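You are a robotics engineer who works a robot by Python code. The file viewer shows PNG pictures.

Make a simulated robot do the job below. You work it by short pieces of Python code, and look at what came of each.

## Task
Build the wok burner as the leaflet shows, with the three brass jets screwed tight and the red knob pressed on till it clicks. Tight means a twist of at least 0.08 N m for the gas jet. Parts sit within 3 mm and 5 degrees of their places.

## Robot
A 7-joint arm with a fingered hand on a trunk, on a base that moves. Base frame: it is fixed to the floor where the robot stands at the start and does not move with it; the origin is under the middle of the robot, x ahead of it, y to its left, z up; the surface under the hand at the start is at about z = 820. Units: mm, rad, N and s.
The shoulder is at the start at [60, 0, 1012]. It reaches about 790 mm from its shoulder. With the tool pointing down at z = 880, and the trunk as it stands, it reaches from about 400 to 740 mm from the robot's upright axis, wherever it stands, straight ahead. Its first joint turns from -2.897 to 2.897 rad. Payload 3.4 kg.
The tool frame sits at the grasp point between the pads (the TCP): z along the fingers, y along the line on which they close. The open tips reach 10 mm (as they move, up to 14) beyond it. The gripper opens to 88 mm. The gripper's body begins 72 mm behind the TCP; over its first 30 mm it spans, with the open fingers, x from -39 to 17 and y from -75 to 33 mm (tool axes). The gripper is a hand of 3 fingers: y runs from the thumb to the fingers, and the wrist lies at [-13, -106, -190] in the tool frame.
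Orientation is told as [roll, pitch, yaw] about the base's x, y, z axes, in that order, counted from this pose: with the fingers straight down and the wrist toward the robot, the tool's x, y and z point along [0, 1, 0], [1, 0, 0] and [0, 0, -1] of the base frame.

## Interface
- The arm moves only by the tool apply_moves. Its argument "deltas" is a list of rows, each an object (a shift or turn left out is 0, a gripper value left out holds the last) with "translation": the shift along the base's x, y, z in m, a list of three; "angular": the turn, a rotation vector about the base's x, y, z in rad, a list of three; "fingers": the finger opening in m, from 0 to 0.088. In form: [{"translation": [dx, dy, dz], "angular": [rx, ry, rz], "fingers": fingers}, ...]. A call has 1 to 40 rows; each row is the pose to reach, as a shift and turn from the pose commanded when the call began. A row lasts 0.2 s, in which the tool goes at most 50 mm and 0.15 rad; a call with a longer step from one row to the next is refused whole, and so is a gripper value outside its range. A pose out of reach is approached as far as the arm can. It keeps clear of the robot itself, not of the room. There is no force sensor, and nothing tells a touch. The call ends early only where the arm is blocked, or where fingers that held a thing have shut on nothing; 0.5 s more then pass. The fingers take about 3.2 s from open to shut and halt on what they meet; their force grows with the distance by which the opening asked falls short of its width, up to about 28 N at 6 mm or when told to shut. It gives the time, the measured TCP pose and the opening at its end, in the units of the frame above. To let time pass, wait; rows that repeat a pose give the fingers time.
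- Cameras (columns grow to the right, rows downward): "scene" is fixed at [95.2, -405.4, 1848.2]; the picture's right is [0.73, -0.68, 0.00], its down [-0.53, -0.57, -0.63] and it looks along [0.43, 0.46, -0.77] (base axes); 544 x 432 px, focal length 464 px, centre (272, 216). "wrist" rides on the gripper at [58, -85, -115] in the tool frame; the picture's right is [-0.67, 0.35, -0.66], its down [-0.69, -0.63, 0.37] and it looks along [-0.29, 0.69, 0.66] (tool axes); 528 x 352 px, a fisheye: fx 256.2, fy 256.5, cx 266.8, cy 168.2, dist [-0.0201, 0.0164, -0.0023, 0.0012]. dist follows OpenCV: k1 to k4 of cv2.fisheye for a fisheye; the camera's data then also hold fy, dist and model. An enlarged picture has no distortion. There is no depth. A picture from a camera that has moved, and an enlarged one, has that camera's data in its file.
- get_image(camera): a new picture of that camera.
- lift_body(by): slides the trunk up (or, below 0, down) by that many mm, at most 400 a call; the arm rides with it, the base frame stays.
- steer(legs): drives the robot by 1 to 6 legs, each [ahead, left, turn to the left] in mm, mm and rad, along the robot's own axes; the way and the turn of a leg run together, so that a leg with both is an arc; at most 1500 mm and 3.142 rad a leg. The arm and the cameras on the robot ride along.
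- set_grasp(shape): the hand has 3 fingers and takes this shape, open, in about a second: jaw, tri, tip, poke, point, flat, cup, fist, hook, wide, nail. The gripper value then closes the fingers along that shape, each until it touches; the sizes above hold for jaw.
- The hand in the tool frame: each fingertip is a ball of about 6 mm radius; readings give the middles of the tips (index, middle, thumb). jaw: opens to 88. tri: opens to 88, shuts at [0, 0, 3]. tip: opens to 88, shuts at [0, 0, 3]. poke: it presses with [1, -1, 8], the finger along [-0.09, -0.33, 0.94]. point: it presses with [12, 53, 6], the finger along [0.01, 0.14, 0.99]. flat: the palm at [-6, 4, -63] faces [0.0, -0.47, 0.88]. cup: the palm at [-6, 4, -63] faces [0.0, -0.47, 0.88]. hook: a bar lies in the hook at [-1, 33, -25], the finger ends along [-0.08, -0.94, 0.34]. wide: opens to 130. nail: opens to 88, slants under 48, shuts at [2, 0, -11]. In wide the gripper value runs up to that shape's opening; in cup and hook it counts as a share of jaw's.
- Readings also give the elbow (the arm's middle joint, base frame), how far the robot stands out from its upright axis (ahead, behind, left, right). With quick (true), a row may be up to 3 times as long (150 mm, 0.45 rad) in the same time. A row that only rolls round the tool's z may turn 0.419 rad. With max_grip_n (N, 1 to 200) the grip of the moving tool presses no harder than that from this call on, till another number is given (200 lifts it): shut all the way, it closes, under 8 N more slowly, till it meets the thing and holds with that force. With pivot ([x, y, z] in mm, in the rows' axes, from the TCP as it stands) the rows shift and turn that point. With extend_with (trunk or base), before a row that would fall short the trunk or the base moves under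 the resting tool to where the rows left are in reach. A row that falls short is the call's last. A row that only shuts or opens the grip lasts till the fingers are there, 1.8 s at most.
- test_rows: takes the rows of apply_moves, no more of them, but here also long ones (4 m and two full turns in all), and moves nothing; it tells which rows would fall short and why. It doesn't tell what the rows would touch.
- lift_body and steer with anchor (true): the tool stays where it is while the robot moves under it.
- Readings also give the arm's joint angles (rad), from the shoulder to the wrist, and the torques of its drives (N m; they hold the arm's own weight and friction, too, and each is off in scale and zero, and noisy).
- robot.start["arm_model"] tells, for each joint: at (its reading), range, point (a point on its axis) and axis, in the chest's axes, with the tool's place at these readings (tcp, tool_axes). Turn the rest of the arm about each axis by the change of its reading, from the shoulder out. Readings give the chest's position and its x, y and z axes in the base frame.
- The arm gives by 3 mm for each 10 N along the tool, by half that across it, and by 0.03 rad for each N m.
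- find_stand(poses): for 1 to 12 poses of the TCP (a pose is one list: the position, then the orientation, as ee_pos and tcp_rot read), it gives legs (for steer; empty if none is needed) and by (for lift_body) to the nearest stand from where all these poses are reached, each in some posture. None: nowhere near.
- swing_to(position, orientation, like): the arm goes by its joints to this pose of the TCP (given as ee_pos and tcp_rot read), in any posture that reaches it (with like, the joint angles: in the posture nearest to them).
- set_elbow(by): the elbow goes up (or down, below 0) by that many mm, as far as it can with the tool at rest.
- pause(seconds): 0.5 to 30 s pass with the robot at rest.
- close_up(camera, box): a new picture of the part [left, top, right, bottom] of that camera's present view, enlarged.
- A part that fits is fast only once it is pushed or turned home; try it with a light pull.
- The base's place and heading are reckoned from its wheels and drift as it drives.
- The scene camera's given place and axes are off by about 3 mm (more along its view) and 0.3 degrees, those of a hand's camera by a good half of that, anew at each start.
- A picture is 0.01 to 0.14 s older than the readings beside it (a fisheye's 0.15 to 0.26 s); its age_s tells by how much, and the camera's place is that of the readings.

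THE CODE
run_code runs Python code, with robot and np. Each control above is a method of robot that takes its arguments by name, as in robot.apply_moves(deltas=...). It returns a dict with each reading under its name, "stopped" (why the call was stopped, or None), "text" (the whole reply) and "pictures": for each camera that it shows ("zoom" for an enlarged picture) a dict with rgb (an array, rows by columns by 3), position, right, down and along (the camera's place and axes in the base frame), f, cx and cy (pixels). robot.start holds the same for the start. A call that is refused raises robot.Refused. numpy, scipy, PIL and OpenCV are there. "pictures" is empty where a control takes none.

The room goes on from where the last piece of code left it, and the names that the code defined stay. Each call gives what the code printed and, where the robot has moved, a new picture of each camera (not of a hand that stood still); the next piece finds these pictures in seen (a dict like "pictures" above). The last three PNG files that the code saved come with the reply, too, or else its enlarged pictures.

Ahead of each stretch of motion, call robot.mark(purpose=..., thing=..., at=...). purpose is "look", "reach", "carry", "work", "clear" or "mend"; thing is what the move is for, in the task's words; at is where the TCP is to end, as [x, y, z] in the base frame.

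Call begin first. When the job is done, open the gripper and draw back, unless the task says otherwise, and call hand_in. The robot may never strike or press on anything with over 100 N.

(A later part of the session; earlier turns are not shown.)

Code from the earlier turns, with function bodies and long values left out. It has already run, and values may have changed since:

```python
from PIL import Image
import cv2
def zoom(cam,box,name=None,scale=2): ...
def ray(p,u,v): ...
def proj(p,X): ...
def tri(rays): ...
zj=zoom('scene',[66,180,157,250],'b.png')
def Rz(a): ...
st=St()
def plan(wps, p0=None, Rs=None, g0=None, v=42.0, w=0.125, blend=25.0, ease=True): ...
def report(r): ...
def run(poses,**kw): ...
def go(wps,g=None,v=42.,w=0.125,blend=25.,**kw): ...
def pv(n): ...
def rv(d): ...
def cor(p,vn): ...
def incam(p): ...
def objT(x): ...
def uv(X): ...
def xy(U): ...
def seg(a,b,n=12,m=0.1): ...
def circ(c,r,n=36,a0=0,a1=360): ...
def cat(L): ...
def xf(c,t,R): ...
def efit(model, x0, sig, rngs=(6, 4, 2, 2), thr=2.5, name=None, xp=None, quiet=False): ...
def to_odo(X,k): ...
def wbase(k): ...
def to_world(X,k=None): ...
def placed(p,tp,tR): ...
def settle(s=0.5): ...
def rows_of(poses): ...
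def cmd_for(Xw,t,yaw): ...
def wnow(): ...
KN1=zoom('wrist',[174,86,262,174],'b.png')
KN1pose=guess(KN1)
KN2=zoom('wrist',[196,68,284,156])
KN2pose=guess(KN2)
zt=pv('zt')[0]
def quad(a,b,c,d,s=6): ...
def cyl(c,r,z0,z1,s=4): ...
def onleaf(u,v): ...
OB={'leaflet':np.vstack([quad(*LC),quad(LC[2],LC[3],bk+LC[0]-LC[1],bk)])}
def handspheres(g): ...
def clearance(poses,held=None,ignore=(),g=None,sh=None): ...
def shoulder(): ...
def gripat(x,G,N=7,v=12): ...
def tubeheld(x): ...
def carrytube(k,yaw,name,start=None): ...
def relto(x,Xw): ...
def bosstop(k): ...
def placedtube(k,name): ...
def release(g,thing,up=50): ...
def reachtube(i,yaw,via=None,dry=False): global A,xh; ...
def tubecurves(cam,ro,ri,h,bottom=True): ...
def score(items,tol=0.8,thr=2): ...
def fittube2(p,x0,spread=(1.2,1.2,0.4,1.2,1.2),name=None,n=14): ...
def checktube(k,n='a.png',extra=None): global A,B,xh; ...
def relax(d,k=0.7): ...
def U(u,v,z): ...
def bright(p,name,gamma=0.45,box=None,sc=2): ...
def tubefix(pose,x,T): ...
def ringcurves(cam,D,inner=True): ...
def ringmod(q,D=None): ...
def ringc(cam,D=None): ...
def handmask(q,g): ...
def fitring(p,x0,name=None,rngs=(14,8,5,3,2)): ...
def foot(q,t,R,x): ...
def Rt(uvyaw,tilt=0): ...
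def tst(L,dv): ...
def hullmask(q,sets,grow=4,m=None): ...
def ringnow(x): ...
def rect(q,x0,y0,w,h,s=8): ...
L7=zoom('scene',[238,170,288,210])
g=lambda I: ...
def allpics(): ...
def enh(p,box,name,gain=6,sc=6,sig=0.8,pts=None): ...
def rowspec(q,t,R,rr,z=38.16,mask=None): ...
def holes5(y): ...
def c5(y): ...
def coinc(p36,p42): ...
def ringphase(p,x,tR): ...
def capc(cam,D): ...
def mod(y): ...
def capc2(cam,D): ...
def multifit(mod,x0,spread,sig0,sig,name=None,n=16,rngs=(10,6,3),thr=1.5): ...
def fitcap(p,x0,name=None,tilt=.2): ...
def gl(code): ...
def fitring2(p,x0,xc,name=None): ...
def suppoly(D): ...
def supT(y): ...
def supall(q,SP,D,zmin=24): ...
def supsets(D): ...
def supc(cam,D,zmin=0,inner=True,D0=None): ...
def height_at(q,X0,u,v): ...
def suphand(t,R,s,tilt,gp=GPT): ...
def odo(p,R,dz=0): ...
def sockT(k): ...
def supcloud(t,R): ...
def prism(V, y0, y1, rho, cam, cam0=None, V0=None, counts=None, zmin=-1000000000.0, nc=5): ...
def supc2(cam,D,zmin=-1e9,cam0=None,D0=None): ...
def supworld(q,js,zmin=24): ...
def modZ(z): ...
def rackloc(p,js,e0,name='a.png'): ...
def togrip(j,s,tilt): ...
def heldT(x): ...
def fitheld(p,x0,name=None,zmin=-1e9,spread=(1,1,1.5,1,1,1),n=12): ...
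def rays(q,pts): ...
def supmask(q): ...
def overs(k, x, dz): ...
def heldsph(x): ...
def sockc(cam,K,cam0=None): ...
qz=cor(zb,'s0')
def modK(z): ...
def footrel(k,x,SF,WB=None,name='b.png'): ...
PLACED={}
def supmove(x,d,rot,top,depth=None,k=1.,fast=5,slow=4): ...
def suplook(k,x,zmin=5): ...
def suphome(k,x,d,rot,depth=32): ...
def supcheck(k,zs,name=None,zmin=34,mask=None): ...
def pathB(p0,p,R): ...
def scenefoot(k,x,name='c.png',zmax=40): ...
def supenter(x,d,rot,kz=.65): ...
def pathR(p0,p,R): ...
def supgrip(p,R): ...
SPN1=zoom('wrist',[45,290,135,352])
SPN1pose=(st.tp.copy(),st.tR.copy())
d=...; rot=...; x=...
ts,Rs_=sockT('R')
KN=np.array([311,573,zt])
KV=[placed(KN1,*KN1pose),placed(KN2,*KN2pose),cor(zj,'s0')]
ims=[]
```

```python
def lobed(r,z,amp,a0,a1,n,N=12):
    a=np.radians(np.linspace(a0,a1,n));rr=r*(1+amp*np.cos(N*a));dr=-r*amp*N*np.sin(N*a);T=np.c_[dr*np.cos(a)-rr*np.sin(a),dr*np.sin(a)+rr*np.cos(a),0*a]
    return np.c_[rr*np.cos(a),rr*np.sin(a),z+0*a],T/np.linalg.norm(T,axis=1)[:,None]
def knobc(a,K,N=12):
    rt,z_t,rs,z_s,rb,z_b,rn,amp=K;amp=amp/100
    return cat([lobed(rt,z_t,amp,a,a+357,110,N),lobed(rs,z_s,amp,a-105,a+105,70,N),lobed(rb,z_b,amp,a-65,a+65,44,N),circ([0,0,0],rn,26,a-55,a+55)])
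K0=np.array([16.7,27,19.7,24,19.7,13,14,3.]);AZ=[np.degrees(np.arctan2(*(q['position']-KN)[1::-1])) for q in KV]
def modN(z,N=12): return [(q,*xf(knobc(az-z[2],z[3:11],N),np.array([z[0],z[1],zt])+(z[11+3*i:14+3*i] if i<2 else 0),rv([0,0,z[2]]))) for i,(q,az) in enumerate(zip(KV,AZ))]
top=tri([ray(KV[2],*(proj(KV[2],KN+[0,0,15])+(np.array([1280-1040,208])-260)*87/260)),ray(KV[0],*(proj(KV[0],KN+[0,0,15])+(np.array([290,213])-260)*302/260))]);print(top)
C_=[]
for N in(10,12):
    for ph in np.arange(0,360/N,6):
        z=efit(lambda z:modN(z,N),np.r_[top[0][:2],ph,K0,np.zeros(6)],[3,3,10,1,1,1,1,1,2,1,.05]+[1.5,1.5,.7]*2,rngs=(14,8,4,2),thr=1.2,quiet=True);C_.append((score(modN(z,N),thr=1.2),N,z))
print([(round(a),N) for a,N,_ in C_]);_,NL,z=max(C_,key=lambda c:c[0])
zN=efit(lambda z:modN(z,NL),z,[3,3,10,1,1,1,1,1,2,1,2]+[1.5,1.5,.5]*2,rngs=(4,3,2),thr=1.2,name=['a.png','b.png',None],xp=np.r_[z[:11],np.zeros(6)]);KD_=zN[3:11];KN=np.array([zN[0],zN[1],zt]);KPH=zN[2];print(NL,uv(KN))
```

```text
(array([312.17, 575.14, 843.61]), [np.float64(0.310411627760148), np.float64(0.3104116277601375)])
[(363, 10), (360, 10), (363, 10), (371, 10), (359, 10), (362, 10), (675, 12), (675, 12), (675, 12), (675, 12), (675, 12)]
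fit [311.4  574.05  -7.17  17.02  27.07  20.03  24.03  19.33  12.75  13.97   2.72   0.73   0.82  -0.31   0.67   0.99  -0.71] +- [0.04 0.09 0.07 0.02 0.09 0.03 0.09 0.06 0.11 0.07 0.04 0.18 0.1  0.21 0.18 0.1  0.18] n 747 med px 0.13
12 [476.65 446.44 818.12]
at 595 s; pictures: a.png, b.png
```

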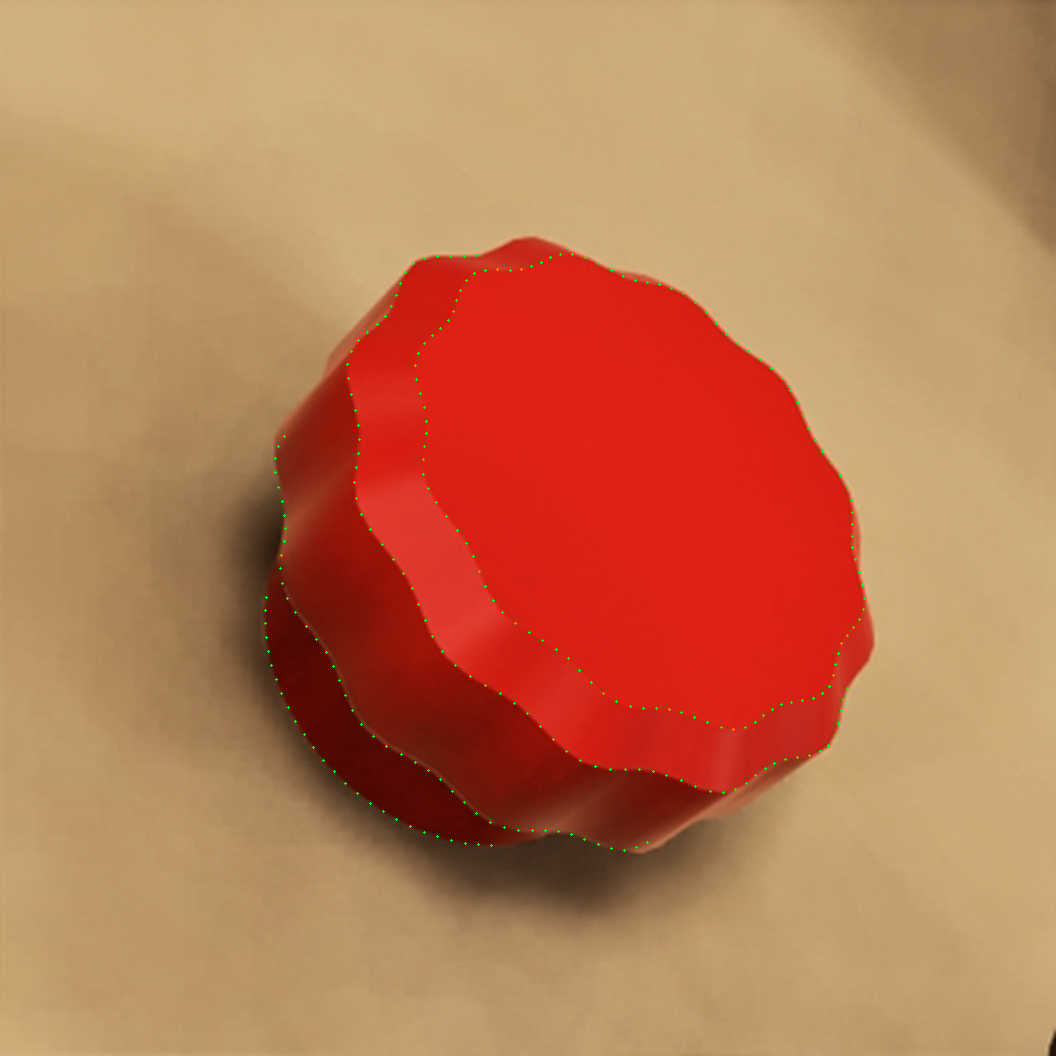

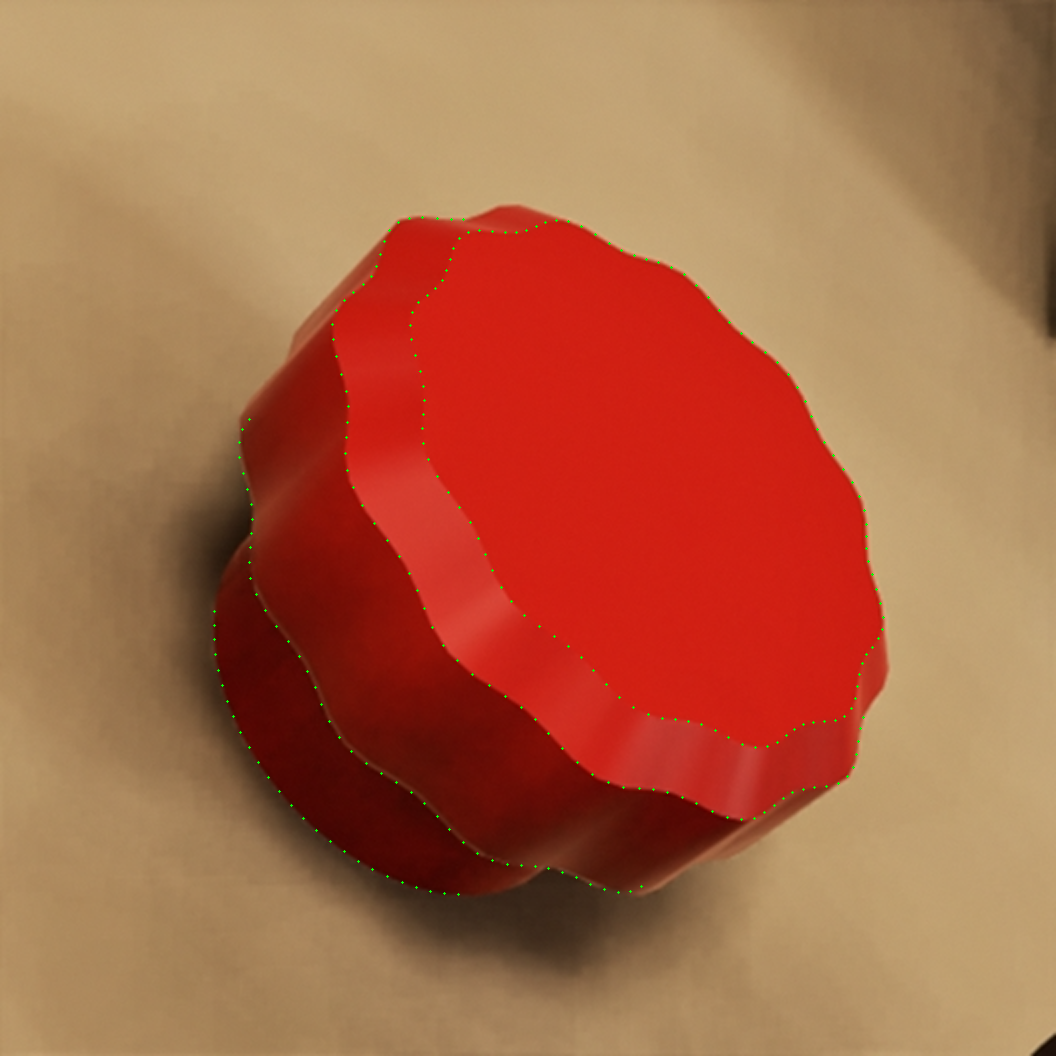

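```python
RB=Rz(np.radians(pv('base')[2]));SPT=wbase(('spin',))
def valvec(cam,V,cam0=None,spindle=True):
    # origin: middle of the spindle's top; x towards the burner's centre
    x0,x1,y0,y1,zv,rs=V;cam0=cam if cam0 is None else cam0;f=lambda x0,x1,zv:np.array([(x0,zv-40),(x1,zv-40),(x1,zv),(x0,zv)],float)
    L=[prism(f(x0,x1,zv),y0,y1,1.5,cam,cam0,f(-25,35,-18),[1,8,30,8],zmin=-34,nc=24)]
    if spindle:
        a=np.arctan2(cam[1],cam[0]);n=np.array([-np.sin(a),np.cos(a),0]);a=np.degrees(a)
        L+=[seg(s*rs*n+[0,0,zv],s*rs*n+[0,0,-1],14) for s in(-1,1)]+[circ([0,0,zv],rs,10,a-70,a+70),circ([0,0,0],rs-1,16)]
    return cat(L)
qv=placed(SPN1,*SPN1pose);SPN2=zoom('wrist',[30,280,120,352]);qv2=placed(SPN2,st.tp,st.tR)
def modV(z): return [(q,*xf(valvec(RB.T@(q['position']-SPT),z[:6]),SPT+[z[6+2*i],z[7+2*i],0],RB)) for i,q in enumerate((qz,qv,qv2))]
zV=efit(modV,[-25,35,-25,25,-18,3]+[0]*6,[3,3,2,2,1.5,.3]+[1]*6,rngs=(10,6,3,2),name=['a.png','b.png',None]);VD=zV[:6]
OB['valve']=SPT+quad([-26,-26,-17],[36,-26,-17],[36,26,-17],[-26,26,-17],s=4)@RB.T;OB['spin']=cyl(SPT,3,858,876);OB['knob']=cyl(KN,20.5,zt,zt+27)
pk,Rk=cmd_for(KN+[0,0,50],[-.5,0,0],26.3)
W=[(st.p+[0,0,75],None,32),(U(590,340,1020),Rt(-8),46),(pk+xy([10,-10,50]),Rk,58),(pk,Rk,58)]
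ps=plan(W,g0=26,blend=22);clearance(ps);print(robot.test_rows(deltas=rows_of(ps))['text']);print(np.round([uv(to_world(p)) for p,_,_ in ps]))
```

```text
fit [-24.94  34.06 -25.19  24.98 -19.32   2.97   0.14   0.39   0.27  -0.69   0.29  -0.88] +- [0.07 0.08 0.04 0.04 0.19 0.02 0.07 0.14 0.05 0.03 0.05 0.03] n 410 med px 0.17
rows 13 wrist dist 336 379 {'burner': (56, 12, 6), 'supR': (5, 0, 10), 'valve': (54, 12, 6), 'knob': (20, 12, 10)}
would fall short: row 6, 7, 8, 9, 10, 11, 12, 13 (row 6: the arm would meet the robot's body; short by 37.0 mm and 0.087 rad; another posture of the arm reaches the last pose; with extend_with the robot looks for a place from which the rows are in reach)
fingertips at the last pose, as now bent (base frame): [[320.0, 578.0, 866.0], [326.0, 565.0, 867.0], [306.0, 567.0, 868.0]]
[[ 694.  279.  993.]
 [ 693.  279. 1018.]
 [ 685.  284. 1045.]
 [ 659.  299. 1043.]
 [ 628.  318. 1033.]
 [ 597.  337. 1020.]
 [ 571.  358. 1001.]
 [ 548.  380.  979.]
 [ 525.  401.  957.]
 [ 503.  422.  934.]
 [ 486.  438.  906.]
 [ 480.  444.  882.]
 [ 477.  447.  870.]]
at 595 s; pictures: scene, wrist, a.png, b.png
```

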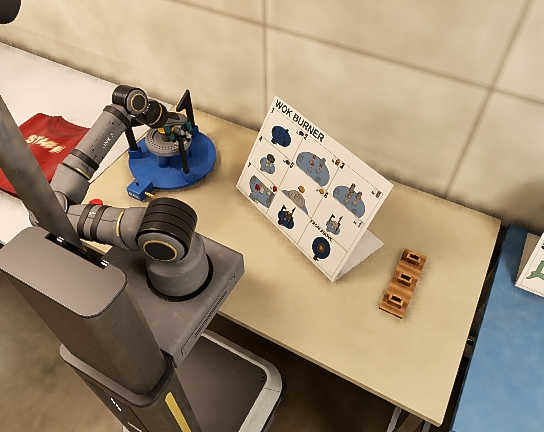

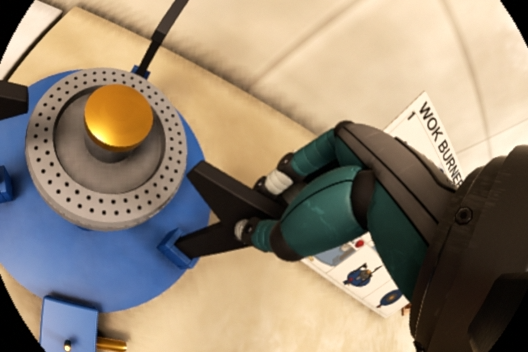

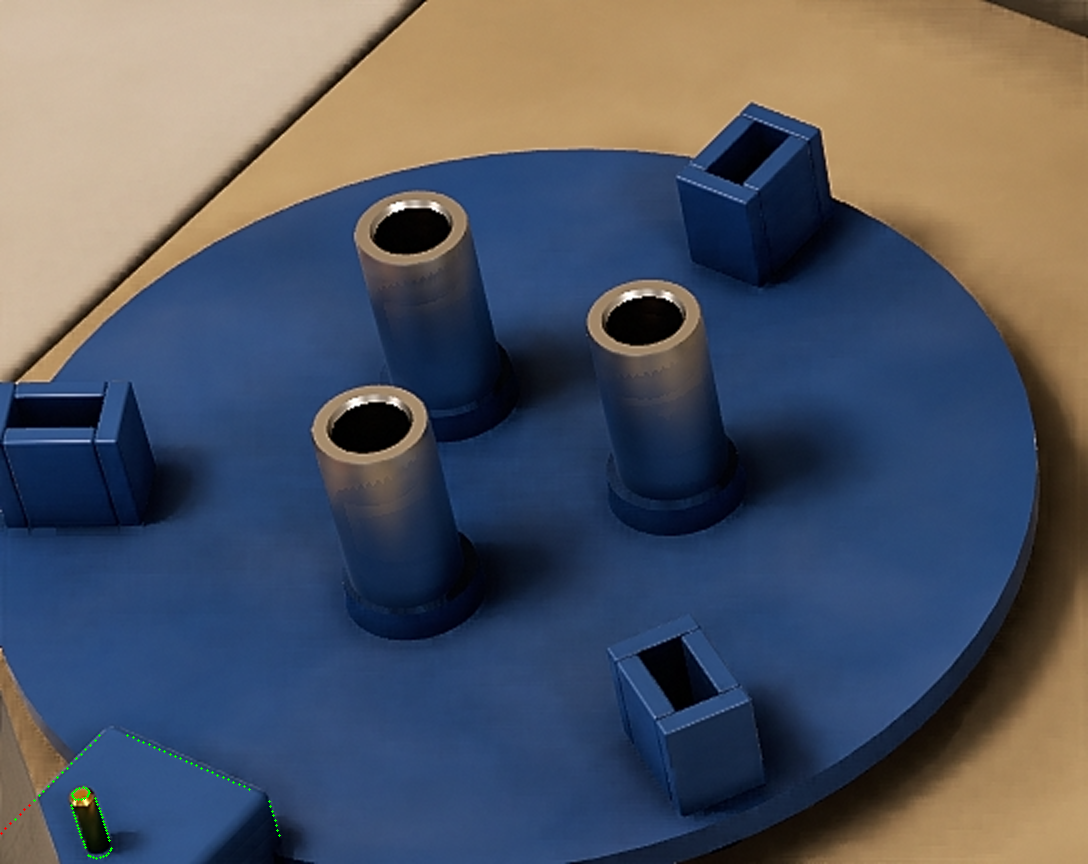

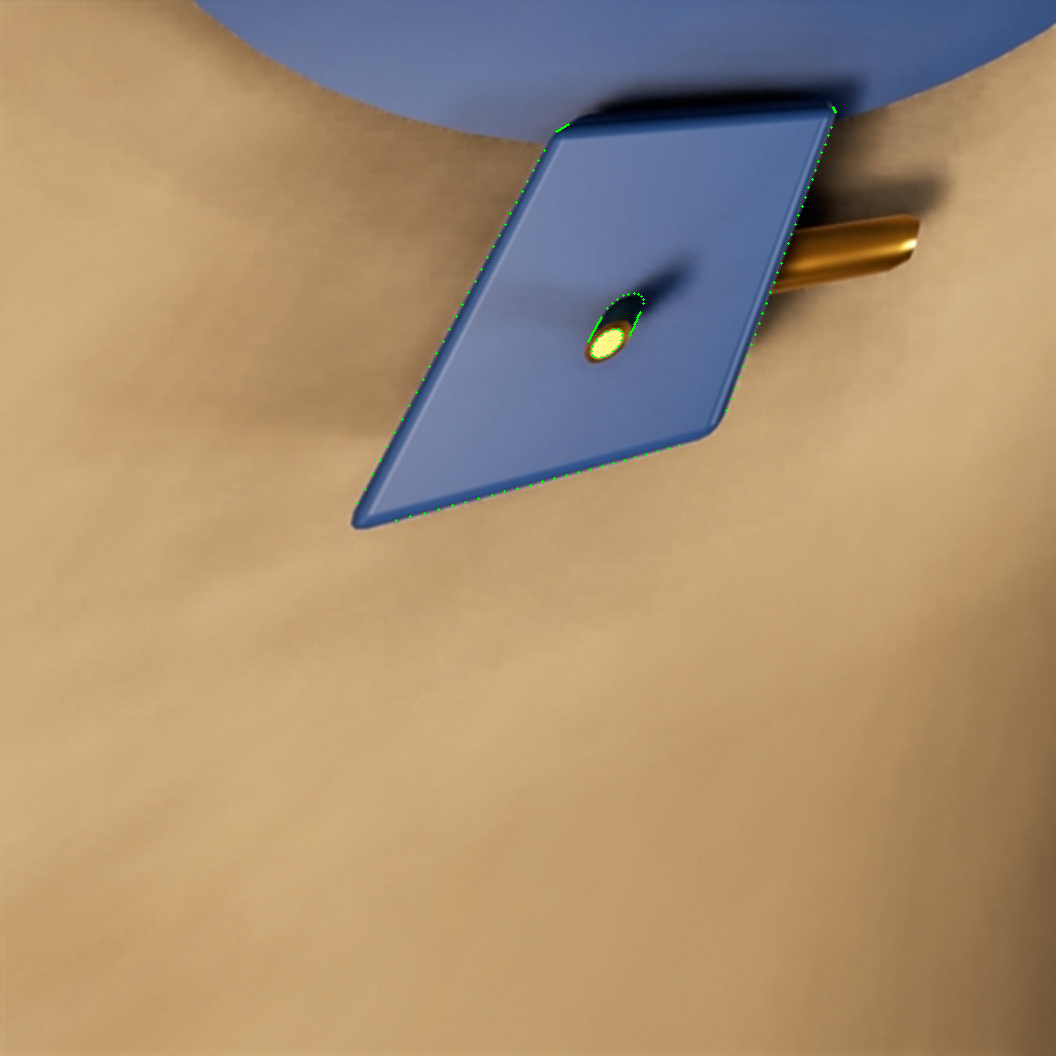

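```python
for yk,ym in((56.3,20),(86.3,35),(86.3,55),(116.3,60)):
    pk,Rk=cmd_for(KN+[0,0,50],[-.5,0,0],yk)
    W=[(st.p+[0,0,75],None,32),(U(600,350,1030),Rt(ym),46),(pk+xy([10,-10,50]),Rk,58),(pk,Rk,58)]
    ps=plan(W,g0=26,blend=22);clearance(ps);print(yk,ym,robot.test_rows(deltas=rows_of(ps))['text'].split('fingertips')[0])
```

```text
rows 16 wrist dist 307 374 {'supR': (6, 0, 10), 'knob': (20, 15, 10)}
56.3 20 would fall short: row 8, 9, 10, 11, 12, 13, 14, 15, 16 (row 8: the arm would meet the robot's body; short by 9.0 mm and 0.07 rad; another posture of the arm reaches the last pose; with extend_with the robot looks for a place from which the rows are in reach)

rows 19 wrist dist 293 374 {'supR': (6, 0, 10), 'knob': (20, 18, 10)}
86.3 35 would fall short: row 11, 12, 13, 14, 15, 16, 17, 18, 19 (row 11: the arm would meet the robot's body; short by 3.0 mm and 0.035 rad; another posture of the arm reaches the last pose; with extend_with the robot looks for a place from which the rows are in reach)

rows 21 wrist dist 294 374 {'supR': (6, 0, 10), 'knob': (20, 20, 10)}
86.3 55 would fall short: row 15, 16, 17, 18, 19, 20, 21 (row 15: the arm would meet the robot's body; short by 17.0 mm and 0.052 rad; another posture of the arm reaches the last pose; with extend_with the robot looks for a place from which the rows are in reach)

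rows 23 wrist dist 302 374 {'burner': (65, 21, 10), 'supR': (6, 0, 10), 'valve': (68, 21, 10), 'knob': (20, 22, 0)}
116.3 60 would fall short: row 17, 18, 19, 20, 21, 22, 23 (row 17: the arm would meet the robot's body; short by 31.0 mm and 0.122 rad; another posture of the arm reaches the last pose; with extend_with the robot looks for a place from which the rows are in reach)
at 595 s; pictures: scene, wrist
```

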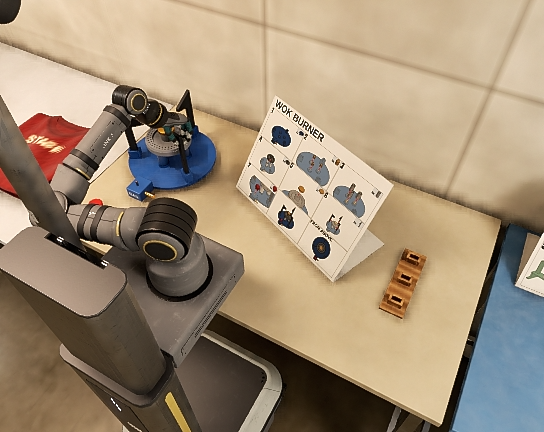

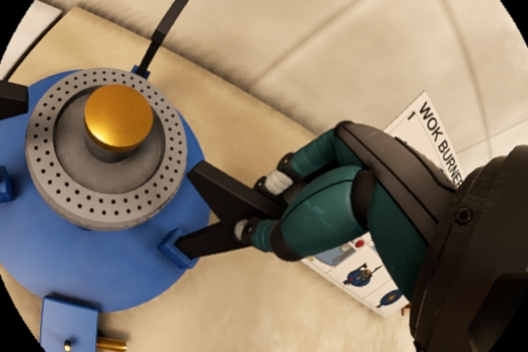

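```python
W=[(st.p+[0,0,75],None,34),(U(630,318,1048),Rt(-17),44)]
t=robot.test_rows(deltas=rows_of(plan(W,g0=26,blend=18)))['text'];print(t)
if t.startswith('every'):
    robot.mark(purpose='clear',thing='pan support',at=W[-1][0].tolist())
    p1=st.p+[0,0,1.5]+st.R@[0,-.5,0];run([(p1,st.R,None),(p1,st.R,26)]);go(W,blend=18)
    robot.mark(purpose='reach',thing='red knob',at=to_odo(KN+[0,0,24],4).tolist())
    r=robot.set_elbow(by=220);report(r);print(uv(r['elbow']),r['chest position'])
    for yk in(26.3,56.3):
        pk,Rk=cmd_for(KN+[0,0,50],[-.5,0,0],yk);psn,Rsn=cmd_for(SPT+[0,0,48],[-.5,0,0],yk-4.5)
        ps=plan([(U(570,360,1005),Rt(-17+(yk-1.4)*.4),52),(pk+xy([10,-10,50]),Rk,58),(pk,Rk,58)],blend=22);clearance(ps)
        ps+=[(pk-[0,0,27],Rk,None),(pk+[0,0,60],Rk,None),(psn,Rsn,None),(psn-[0,0,45],Rsn,None)];print(yk,robot.test_rows(deltas=rows_of(ps))['text'].split('fingertips')[0])
```

```text
every row is in reach
fingertips at the last pose, as now bent (base frame): [[508.0, 500.0, 1044.0], [507.0, 486.0, 1045.0], [490.0, 495.0, 1046.0]]
t 596.5 stop None pos [572.9, 476.6, 983.0] err [-0.36 -1.1   1.2 ] rpy [ 0.    0.11 -8.37] rerr [ 0.02  0.11 -0.15] g 24.4
   q [-1.941, 1.772, -1.864, 2.03, 1.381, 1.325, 0.394] tau [-0.08, -9.45, -6.52, 0.08, -0.16, -0.3, 0.08] tips [[4.0, 19.3, 4.0], [-9.4, 19.7, 3.6], [0.2, -20.1, 3.5]]
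t 599.0 stop None pos [500.3, 494.7, 1048.9] err [-1.09 -0.38  0.9 ] rpy [ 0.  -0.4  1.2] rerr [ 0.01 -0.4  -0.2 ] g 42.7
   q [-1.904, 2.011, -2.274, 2.044, 1.501, 1.745, 0.269] tau [-0.26, -9.51, -4.79, 0.81, -0.24, -0.28, 0.15] tips [[4.7, 27.2, 4.5], [-9.1, 27.6, 3.5], [0.7, -27.4, 3.3]]
t 599.5 stop None pos [500.3, 494.4, 1048.7] err [-1.09 -0.68  0.7 ] rpy [ 0.   -0.4   1.09] rerr [ 0.01 -0.4  -0.31] g 42.7
   q [-1.904, 2.011, -2.272, 2.046, 1.499, 1.745, 0.269] tau [-0.01, -10.49, -4.92, 0.42, -0.16, -0.33, 0.11] tips [[4.7, 27.2, 4.5], [-9.1, 27.6, 3.5], [0.7, -27.4, 3.3]]
[ 308.52  277.1  1019.8 ] [271.8, 133.6, 1110.9]
rows 9 wrist dist 343 378 {'burner': (56, 8, 6), 'supR': (53, 0, 5), 'valve': (54, 8, 6), 'knob': (20, 8, 10)}
26.3 would fall short: row 2, 3, 4, 5, 6, 7, 8, 9, 10, 11, 12, 13 (row 2: the arm would meet the robot's body; short by 22.0 mm and 0.052 rad; another posture of the arm reaches the last pose; with extend_with the robot looks for a place from which the rows are in reach)

rows 11 wrist dist 315 353 {'supR': (52, 0, 5), 'knob': (20, 10, 10)}
56.3 would fall short: row 2, 3, 4, 5, 6, 7, 8, 9, 10, 11, 12, 13, 14, 15 (row 2: the arm would meet the robot's body; short by 17.0 mm and 0.07 rad; another posture of the arm reaches the last pose; with extend_with the robot looks for a place from which the rows are in reach)
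at 600 s; pictures: scene, wrist
```

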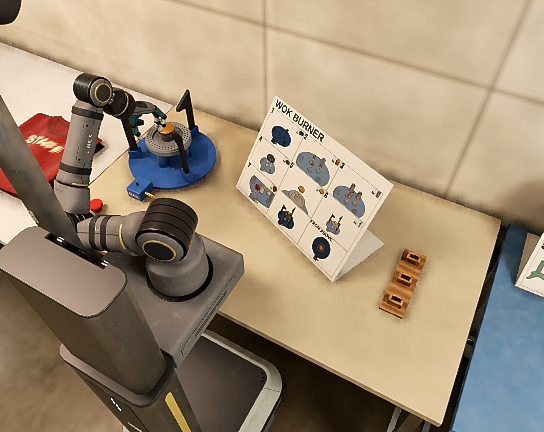

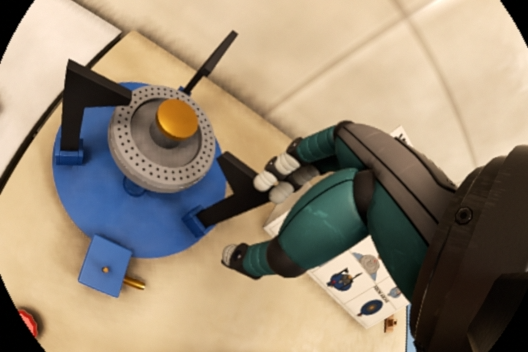

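```python
print(r['text'][:200],'...',r['text'][-300:])
q0=cor(seen['scene'],'s0')
def bearing(u,v): o,dd=ray(q0,u,v);return uv(o)[:2],uv(dd)[:2]
o,d1=bearing(30,190);_,d2=bearing(122,220);s_=np.linalg.solve(np.c_[d1,-d2],[2.6,214]);MAST=o+s_[0]*d1;print('mast',MAST)
def elbowcircle(p,R):
    s=uv(to_world(shoulder()));w=uv(to_world(p+R@[-13,-106,-190.]));D=np.linalg.norm(w-s);e=(w-s)/D;a=(263**2-312**2+D*D)/(2*D);up=np.array([0,0,1.])-e*e[2];up/=np.linalg.norm(up);lf=np.cross(up,e)
    th=np.radians(np.arange(130,-1,-10));E=s+e*a+np.sqrt(263**2-a*a)*(np.cos(th)[:,None]*up+np.sin(th)[:,None]*lf);return E,np.round(np.linalg.norm(E[:,:2]-MAST,axis=1))
for p,R in((st.p,st.R),(U(600,330,1045),Rt(20)),(U(600,330,1045),Rt(38)),(U(600,330,1000),Rt(38)),(U(600,330,1045),Rt(68)),(U(590,350,980),Rt(68))):
    E,dm=elbowcircle(p,R);print(np.round(E[:,2]),dm)
print(np.linalg.norm(uv(to_world(st.last['elbow']))[:2]-MAST))
```

```text
time_s: 599.5
ee_pos: [500.3, 494.4, 1048.7]
tcp_rot: [0.0, -0.007, 0.019]
gripper_width: 42.7
shape: jaw
fingertips: [[4.7, 27.2, 4.5], [-9.1, 27.6, 3.5], [0.7, -27.4, 3.3]]
joint angles: [-1.904, 2. ... ch, approached as far as the arm can: row 1
trunk travel left (down, up): [-584.0, 6.0]
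robot x, y, heading: [272.2, 132.3, 0.313]
stands out: [380.0, 271.0, 383.0, 264.0]
chest position: [271.8, 133.6, 1110.9]
chest axes: [[0.9518, 0.3068, 0.0008], [-0.3068, 0.9518, -0.0013], [-0.0011, 0.001, 1.0]]
mast [225.56 187.43]
[1027. 1056. 1089. 1124. 1161. 1197. 1232. 1265. 1295. 1320. 1341. 1357. 1366. 1369.] [124. 111. 101.  91.  79.  66.  49.  32.  27.  46.  77. 112. 150. 188.]
[1013. 1044. 1079. 1116. 1154. 1192. 1229. 1264. 1296. 1323. 1345. 1361. 1371. 1374.] [108.  95.  86.  77.  67.  54.  38.  19.  20.  47.  81. 118. 158. 198.]
[1011. 1042. 1077. 1115. 1153. 1191. 1229. 1263. 1295. 1322. 1344. 1361. 1371. 1374.] [126. 113. 101.  90.  77.  62.  42.  18.  10.  43.  79. 117. 158. 200.]
[ 984. 1017. 1055. 1095. 1136. 1178. 1218. 1255. 1289. 1318. 1342. 1360. 1370. 1374.] [100.  92.  88.  83.  76.  65.  49.  28.  11.  36.  71. 111. 153. 196.]
[1013. 1045. 1079. 1116. 1155. 1193. 1230. 1264. 1296. 1323. 1345. 1361. 1371. 1374.] [170. 156. 143. 130. 115.  98.  79.  60.  47.  54.  80. 116. 156. 197.]
[ 977. 1011. 1049. 1089. 1131. 1172. 1213. 1250. 1285. 1314. 1338. 1356. 1366. 1370.] [122. 116. 112. 108. 102.  92.  80.  67.  59.  66.  89. 122. 160. 201.]
123.58262307010133
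at 600 s; pictures: none, as the robot has not moved
```

```python
cand=[]
for u in range(600,830,15):
    for v in range(180,470,15):
        for y in range(-20,101,10):
            E,dm=elbowcircle(U(u,v,1052),Rt(y))
            if dm.min()>=135:
                c1=max(np.hypot(u-630,v-318)/42,abs(y+17)/7.2);c2=max((np.hypot(u-590,v-370)+230)/42,abs(68-y)/7.2);cand.append((round(c1+c2+.02*np.hypot(u-630,v-318),1),u,v,y,dm.min()))
print(sorted(cand)[:8])
```

```text
code164:7: RuntimeWarning: invalid value encountered in sqrt
  th=np.radians(np.arange(130,-1,-10));E=s+e*a+np.sqrt(263**2-a*a)*(np.cos(th)[:,None]*up+np.sin(th)[:,None]*lf);return E,np.round(np.linalg.norm(E[:,:2]-MAST,axis=1))
[(np.float64(15.0), 735, 390, 0, np.float64(136.0)), (np.float64(15.0), 750, 360, 0, np.float64(138.0)), (np.float64(15.3), 750, 375, 0, np.float64(143.0)), (np.float64(15.4), 720, 420, 0, np.float64(135.0)), (np.float64(15.4), 735, 405, 0, np.float64(142.0)), (np.float64(15.5), 735, 405, 10, np.float64(138.0)), (np.float64(15.6), 720, 435, 10, np.float64(137.0)), (np.float64(15.6), 750, 360, 10, np.float64(137.0))]
at 600 s; pictures: none, as the robot has not moved
```

```python
W=[(U(752,378,1058),Rt(4),50)];ps=plan(W);clearance(ps);t=robot.test_rows(deltas=rows_of(ps))['text'];print(t,elbowcircle(*W[0][:2])[1])
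if t.startswith('every'):
    run(ps);print(uv(st.last['elbow']));r=robot.set_elbow(by=float(min(300,1345-st.last['elbow'][2])));report(r);print(uv(r['elbow']),r['chest position'])
    for yk,ys in((26.3,21.8),(56.3,51.8),(56.3,21.8),(86.3,51.8)):
        pk,Rk=cmd_for(KN+[0,0,50],[-.5,0,0],yk);psn,Rsn=cmd_for(SPT+[0,0,48],[-.5,0,0],ys)
        ps=plan([(U(600,385,1035),Rt(4+(yk-22.4)*.45),54),(pk+xy([10,-10,50]),Rk,58),(pk,Rk,58)],blend=22);clearance(ps)
        ps+=[(pk-[0,0,27],Rk,None),(pk+[0,0,60],Rk,None),(psn,Rsn,None),(psn-[0,0,45],Rsn,None)];print(yk,ys,robot.test_rows(deltas=rows_of(ps))['text'].split('fingertips')[0])
```

```text
rows 6 wrist dist 364 445 {'supR': (49, 0, 5)}
every row is in reach
fingertips at the last pose, as now bent (base frame): [[622.0, 604.0, 1054.0], [628.0, 592.0, 1055.0], [573.0, 579.0, 1055.0]] [211. 199. 188. 178. 168. 159. 151. 146. 144. 149. 160. 178. 200. 226.]
t 601.2 stop None pos [600.1, 589.5, 1058.3] err [ 0.99 -0.1   0.3 ] rpy [ 0.11  0.06 22.35] rerr [ 0.08  0.1  -0.05] g 49.5
   q [-1.641, 1.623, -2.033, 1.604, 1.628, 1.391, -0.016] tau [-0.28, -11.52, -6.11, 0.21, 0.06, -0.38, 0.05] tips [[5.3, 30.1, 4.5], [-8.8, 29.5, 3.2], [0.5, -31.1, 3.2]]
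[ 376.49  301.81 1114.7 ]
t 603.5 stop None pos [599.3, 591.3, 1059.0] err [0.19 1.7  1.  ] rpy [-0.17 -0.06 22.29] rerr [-0.14 -0.12 -0.11] g 49.4
   q [-1.349, 0.45, -0.658, 1.599, -0.232, 0.691, 0.876] tau [0.17, -9.85, -2.64, -5.3, -0.15, -0.14, 0.04] tips [[5.3, 30.1, 4.5], [-8.8, 29.5, 3.2], [0.5, -31.1, 3.2]]
[ 411.87  168.   1333.7 ] [272.1, 133.6, 1110.9]
rows 11 wrist dist 355 436 {'burner': (56, 10, 6), 'supL': (65, 2, 0), 'valve': (54, 10, 6), 'knob': (20, 10, 10)}
26.3 21.8 every row is in reach

rows 11 wrist dist 320 435 {'supL': (64, 2, 0), 'knob': (20, 10, 10)}
56.3 51.8 every row is in reach

rows 11 wrist dist 320 435 {'supL': (64, 2, 0), 'knob': (20, 10, 10)}
56.3 21.8 every row is in reach

rows 13 wrist dist 305 436 {'supL': (63, 3, 0), 'knob': (20, 12, 10)}
86.3 51.8 every row is in reach
at 604 s; pictures: scene, wrist
```

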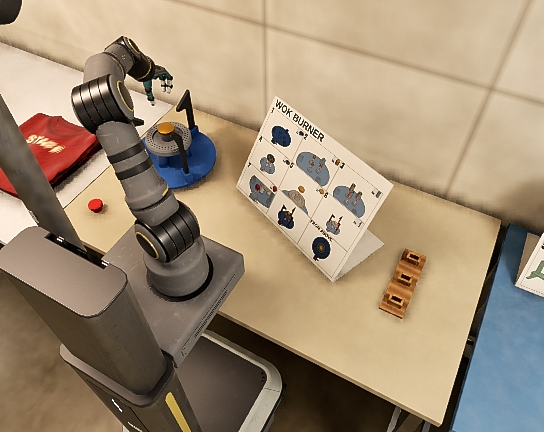

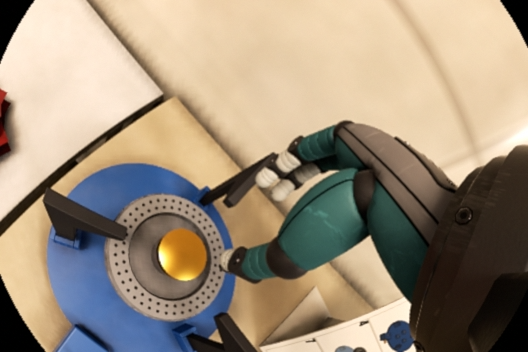

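```python
pk,Rk=cmd_for(KN+[0,0,50],[-.5,0,0],56.3)
go([(U(600,385,1035),Rt(19),54),(pk+xy([10,-10,50]),Rk,58),(pk,Rk,58)],blend=22);settle();print(uv(st.last['elbow']))
def fitknob(p,x0,name=None,tilt=.2,n=12):
    q=incam(p);q['mask']=np.ones(np.asarray(q['rgb']).shape[:2],np.uint8);S=handspheres(st.last['fingertips'][0][1]-st.last['fingertips'][2][1]-13)[10:17]
    for i,s in enumerate(S[:-1]):
        for t in np.linspace(0,1,6):
            c=s+(S[i+1]-s)*t;a=proj(q,c[:3]);d=(c[:3]-q['position'])@q['along']
            if d>20: cv2.circle(q['mask'],(int(a[0]),int(a[1])),int((c[3]+.5)*q['f']/d),0,-1)
    q['mask']=q['mask'].astype(bool);t,R=objT(x0);c=R.T@(q['position']-t);az=np.degrees(np.arctan2(c[1],c[0]))
    return multifit(lambda x:[(q,*xf(knobc(az,KD_),*objT(x)))],x0,(1.5,1.5,.5,tilt/2,tilt/2,2),(3,3,.2,tilt,tilt,5),(3,3,2,tilt,tilt,5),name,n=n,thr=1.2)
KP1=zoom('wrist',[165,150,305,290]);x=fitknob(KP1,[-.5,0,50,0,0,-4],'a.png')
```

```text
t 606.7 stop None pos [315.1, 571.9, 869.5] err [-1.12  0.98 -0.54] rpy [-0.17  0.06 56.09] rerr [-0.14 -0.11 -0.21] g 59.5
   q [-1.819, 0.559, -0.391, 2.142, -1.438, 0.272, 2.236] tau [-0.42, -9.89, -2.3, -3.19, -0.17, 0.26, 0.11] tips [[5.7, 33.4, 3.7], [-9.8, 35.3, 2.9], [0.0, -35.2, 3.1]]
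[ 336.14  202.67 1318.4 ]
fit [-3.1  -0.61 49.56  0.14 -0.2  -3.19] +- [0.06 0.07 0.11 0.1  0.09 0.17] n 212 med px 0.18
at 607 s; pictures: scene, wrist, a.png
```

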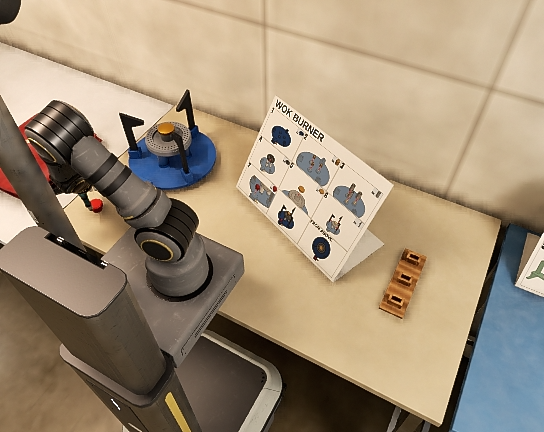

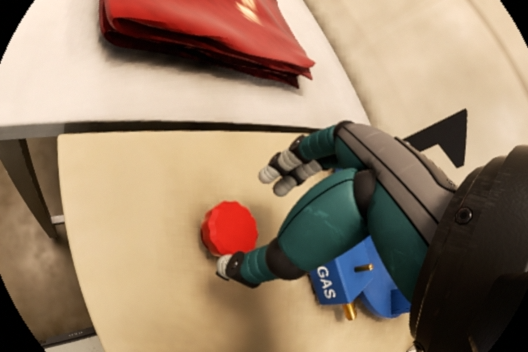

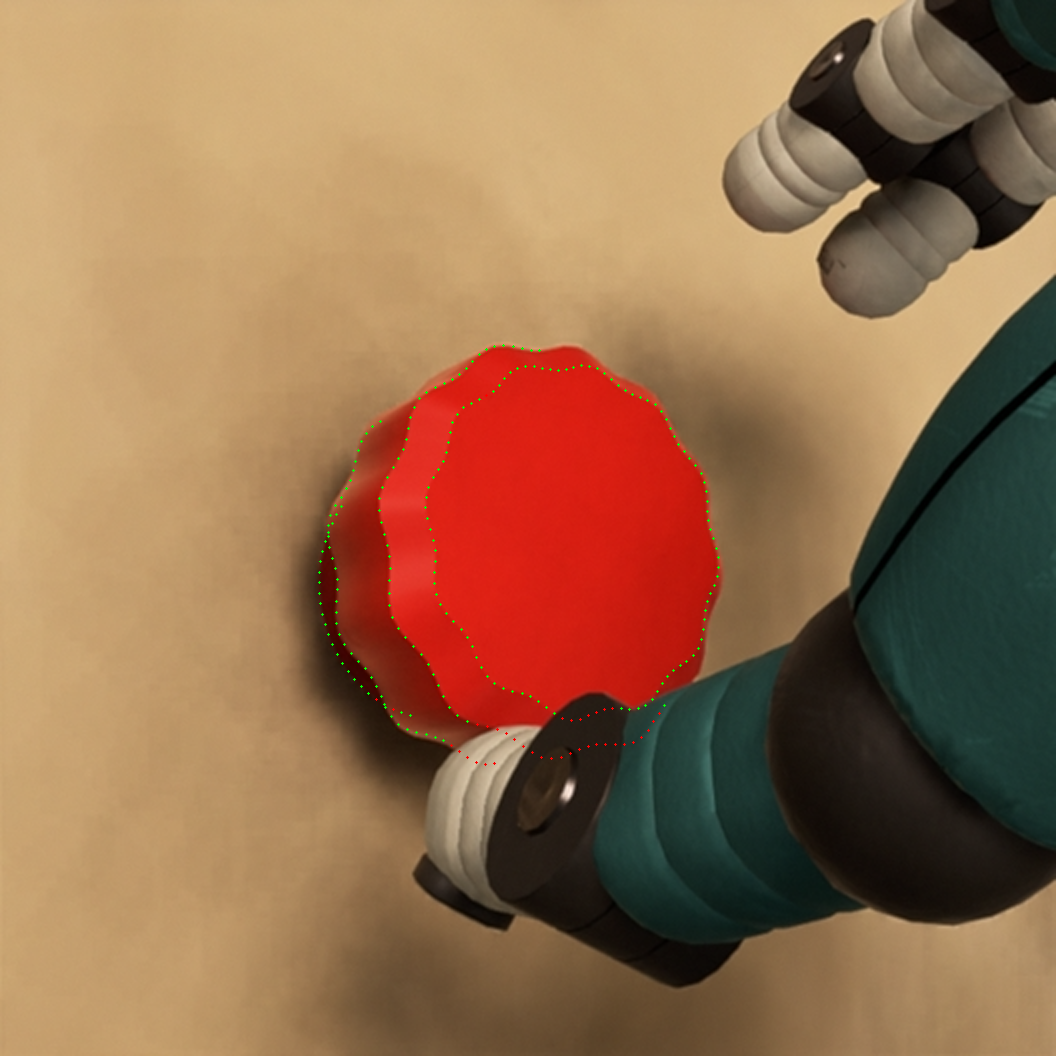

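```python
zs=zoom('scene',[105,85,245,197],'c.png',2.5);supcheck('R',zs);supcheck('L',zs);supcheck('B',zs)
err=np.array(st.last['ee_pos'])-st.p;GK=np.array([-.5,0,23.]);d=st.R@(x[:3]-GK)+.3*err;p=st.p+d
ps=plan([(st.p+[d[0],d[1],d[2]*.4],None,55),(p,None,50)],v=10,blend=3);t=robot.test_rows(deltas=rows_of(ps))['text'];print(t)
if t.startswith('every'):
    run(ps);run([(p,st.R,0)],max_grip_n=7);settle();print(uv(st.last['elbow']));wnow()
    KP2=zoom('wrist',[180,135,320,275]);x=fitknob(KP2,[*GK,0,0,x[5]],'a.png',tilt=2)
```

```text
fit [  0.03   0.11 -30.13   0.02  -0.     0.43] +- [0.38 0.16 0.58 0.09 0.27 0.17] n 119 med px 0.1
fit [  0.01   0.04 -30.33  -0.01   0.03  -0.66] +- [0.17 0.29 0.42 0.15 0.09 0.39] n 123 med px 0.13
fit [ -0.37   0.27 -30.13  -0.03  -0.08  -0.58] +- [0.29 0.24 0.52 0.14 0.18 0.24] n 122 med px 0.1
every row is in reach
fingertips at the last pose, as now bent (base frame): [[332.0, 600.0, 840.0], [344.0, 593.0, 841.0], [298.0, 540.0, 841.0]]
t 608.5 stop None pos [317.4, 569.6, 843.6] err [-0.3   0.34  0.22] rpy [-0.29  0.06 56.09] rerr [-0.21 -0.21 -0.21] g 49.6
   q [-1.845, 0.654, -0.421, 2.133, -1.684, 0.237, 2.529] tau [0.07, -10.33, -2.33, -3.09, -0.17, 0.41, 0.15] tips [[5.3, 30.8, 3.7], [-9.5, 30.6, 3.4], [0.4, -30.3, 3.7]]
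t 609.9 stop None pos [317.4, 569.7, 843.8] err [-0.3   0.44  0.42] rpy [-0.17  0.06 56.09] rerr [-0.14 -0.11 -0.21] g 33.9
   q [-1.845, 0.654, -0.421, 2.133, -1.684, 0.237, 2.529] tau [0.05, -10.18, -2.32, -2.99, -0.11, 0.41, 0.1] tips [[5.0, 23.9, 3.1], [-9.1, 22.2, 2.8], [0.5, -24.8, 3.6]]
[ 326.14  220.12 1298.6 ]
wrench by hand [-0.1, 0.186, 0.615, -0.035, -0.003, -0.026] +- [0.421, 0.605, 0.799, 0.097, 0.075, 0.062] res [ 0.1  -0.01  0.1  -0.06  0.06  0.   -0.02]
fit [ 0.7  -0.56 23.26  0.57 -0.32 -2.78] +- [0.05 0.07 0.08 0.09 0.09 0.16] n 177 med px 0.12
at 610 s; pictures: scene, wrist, c.png, a.png
```

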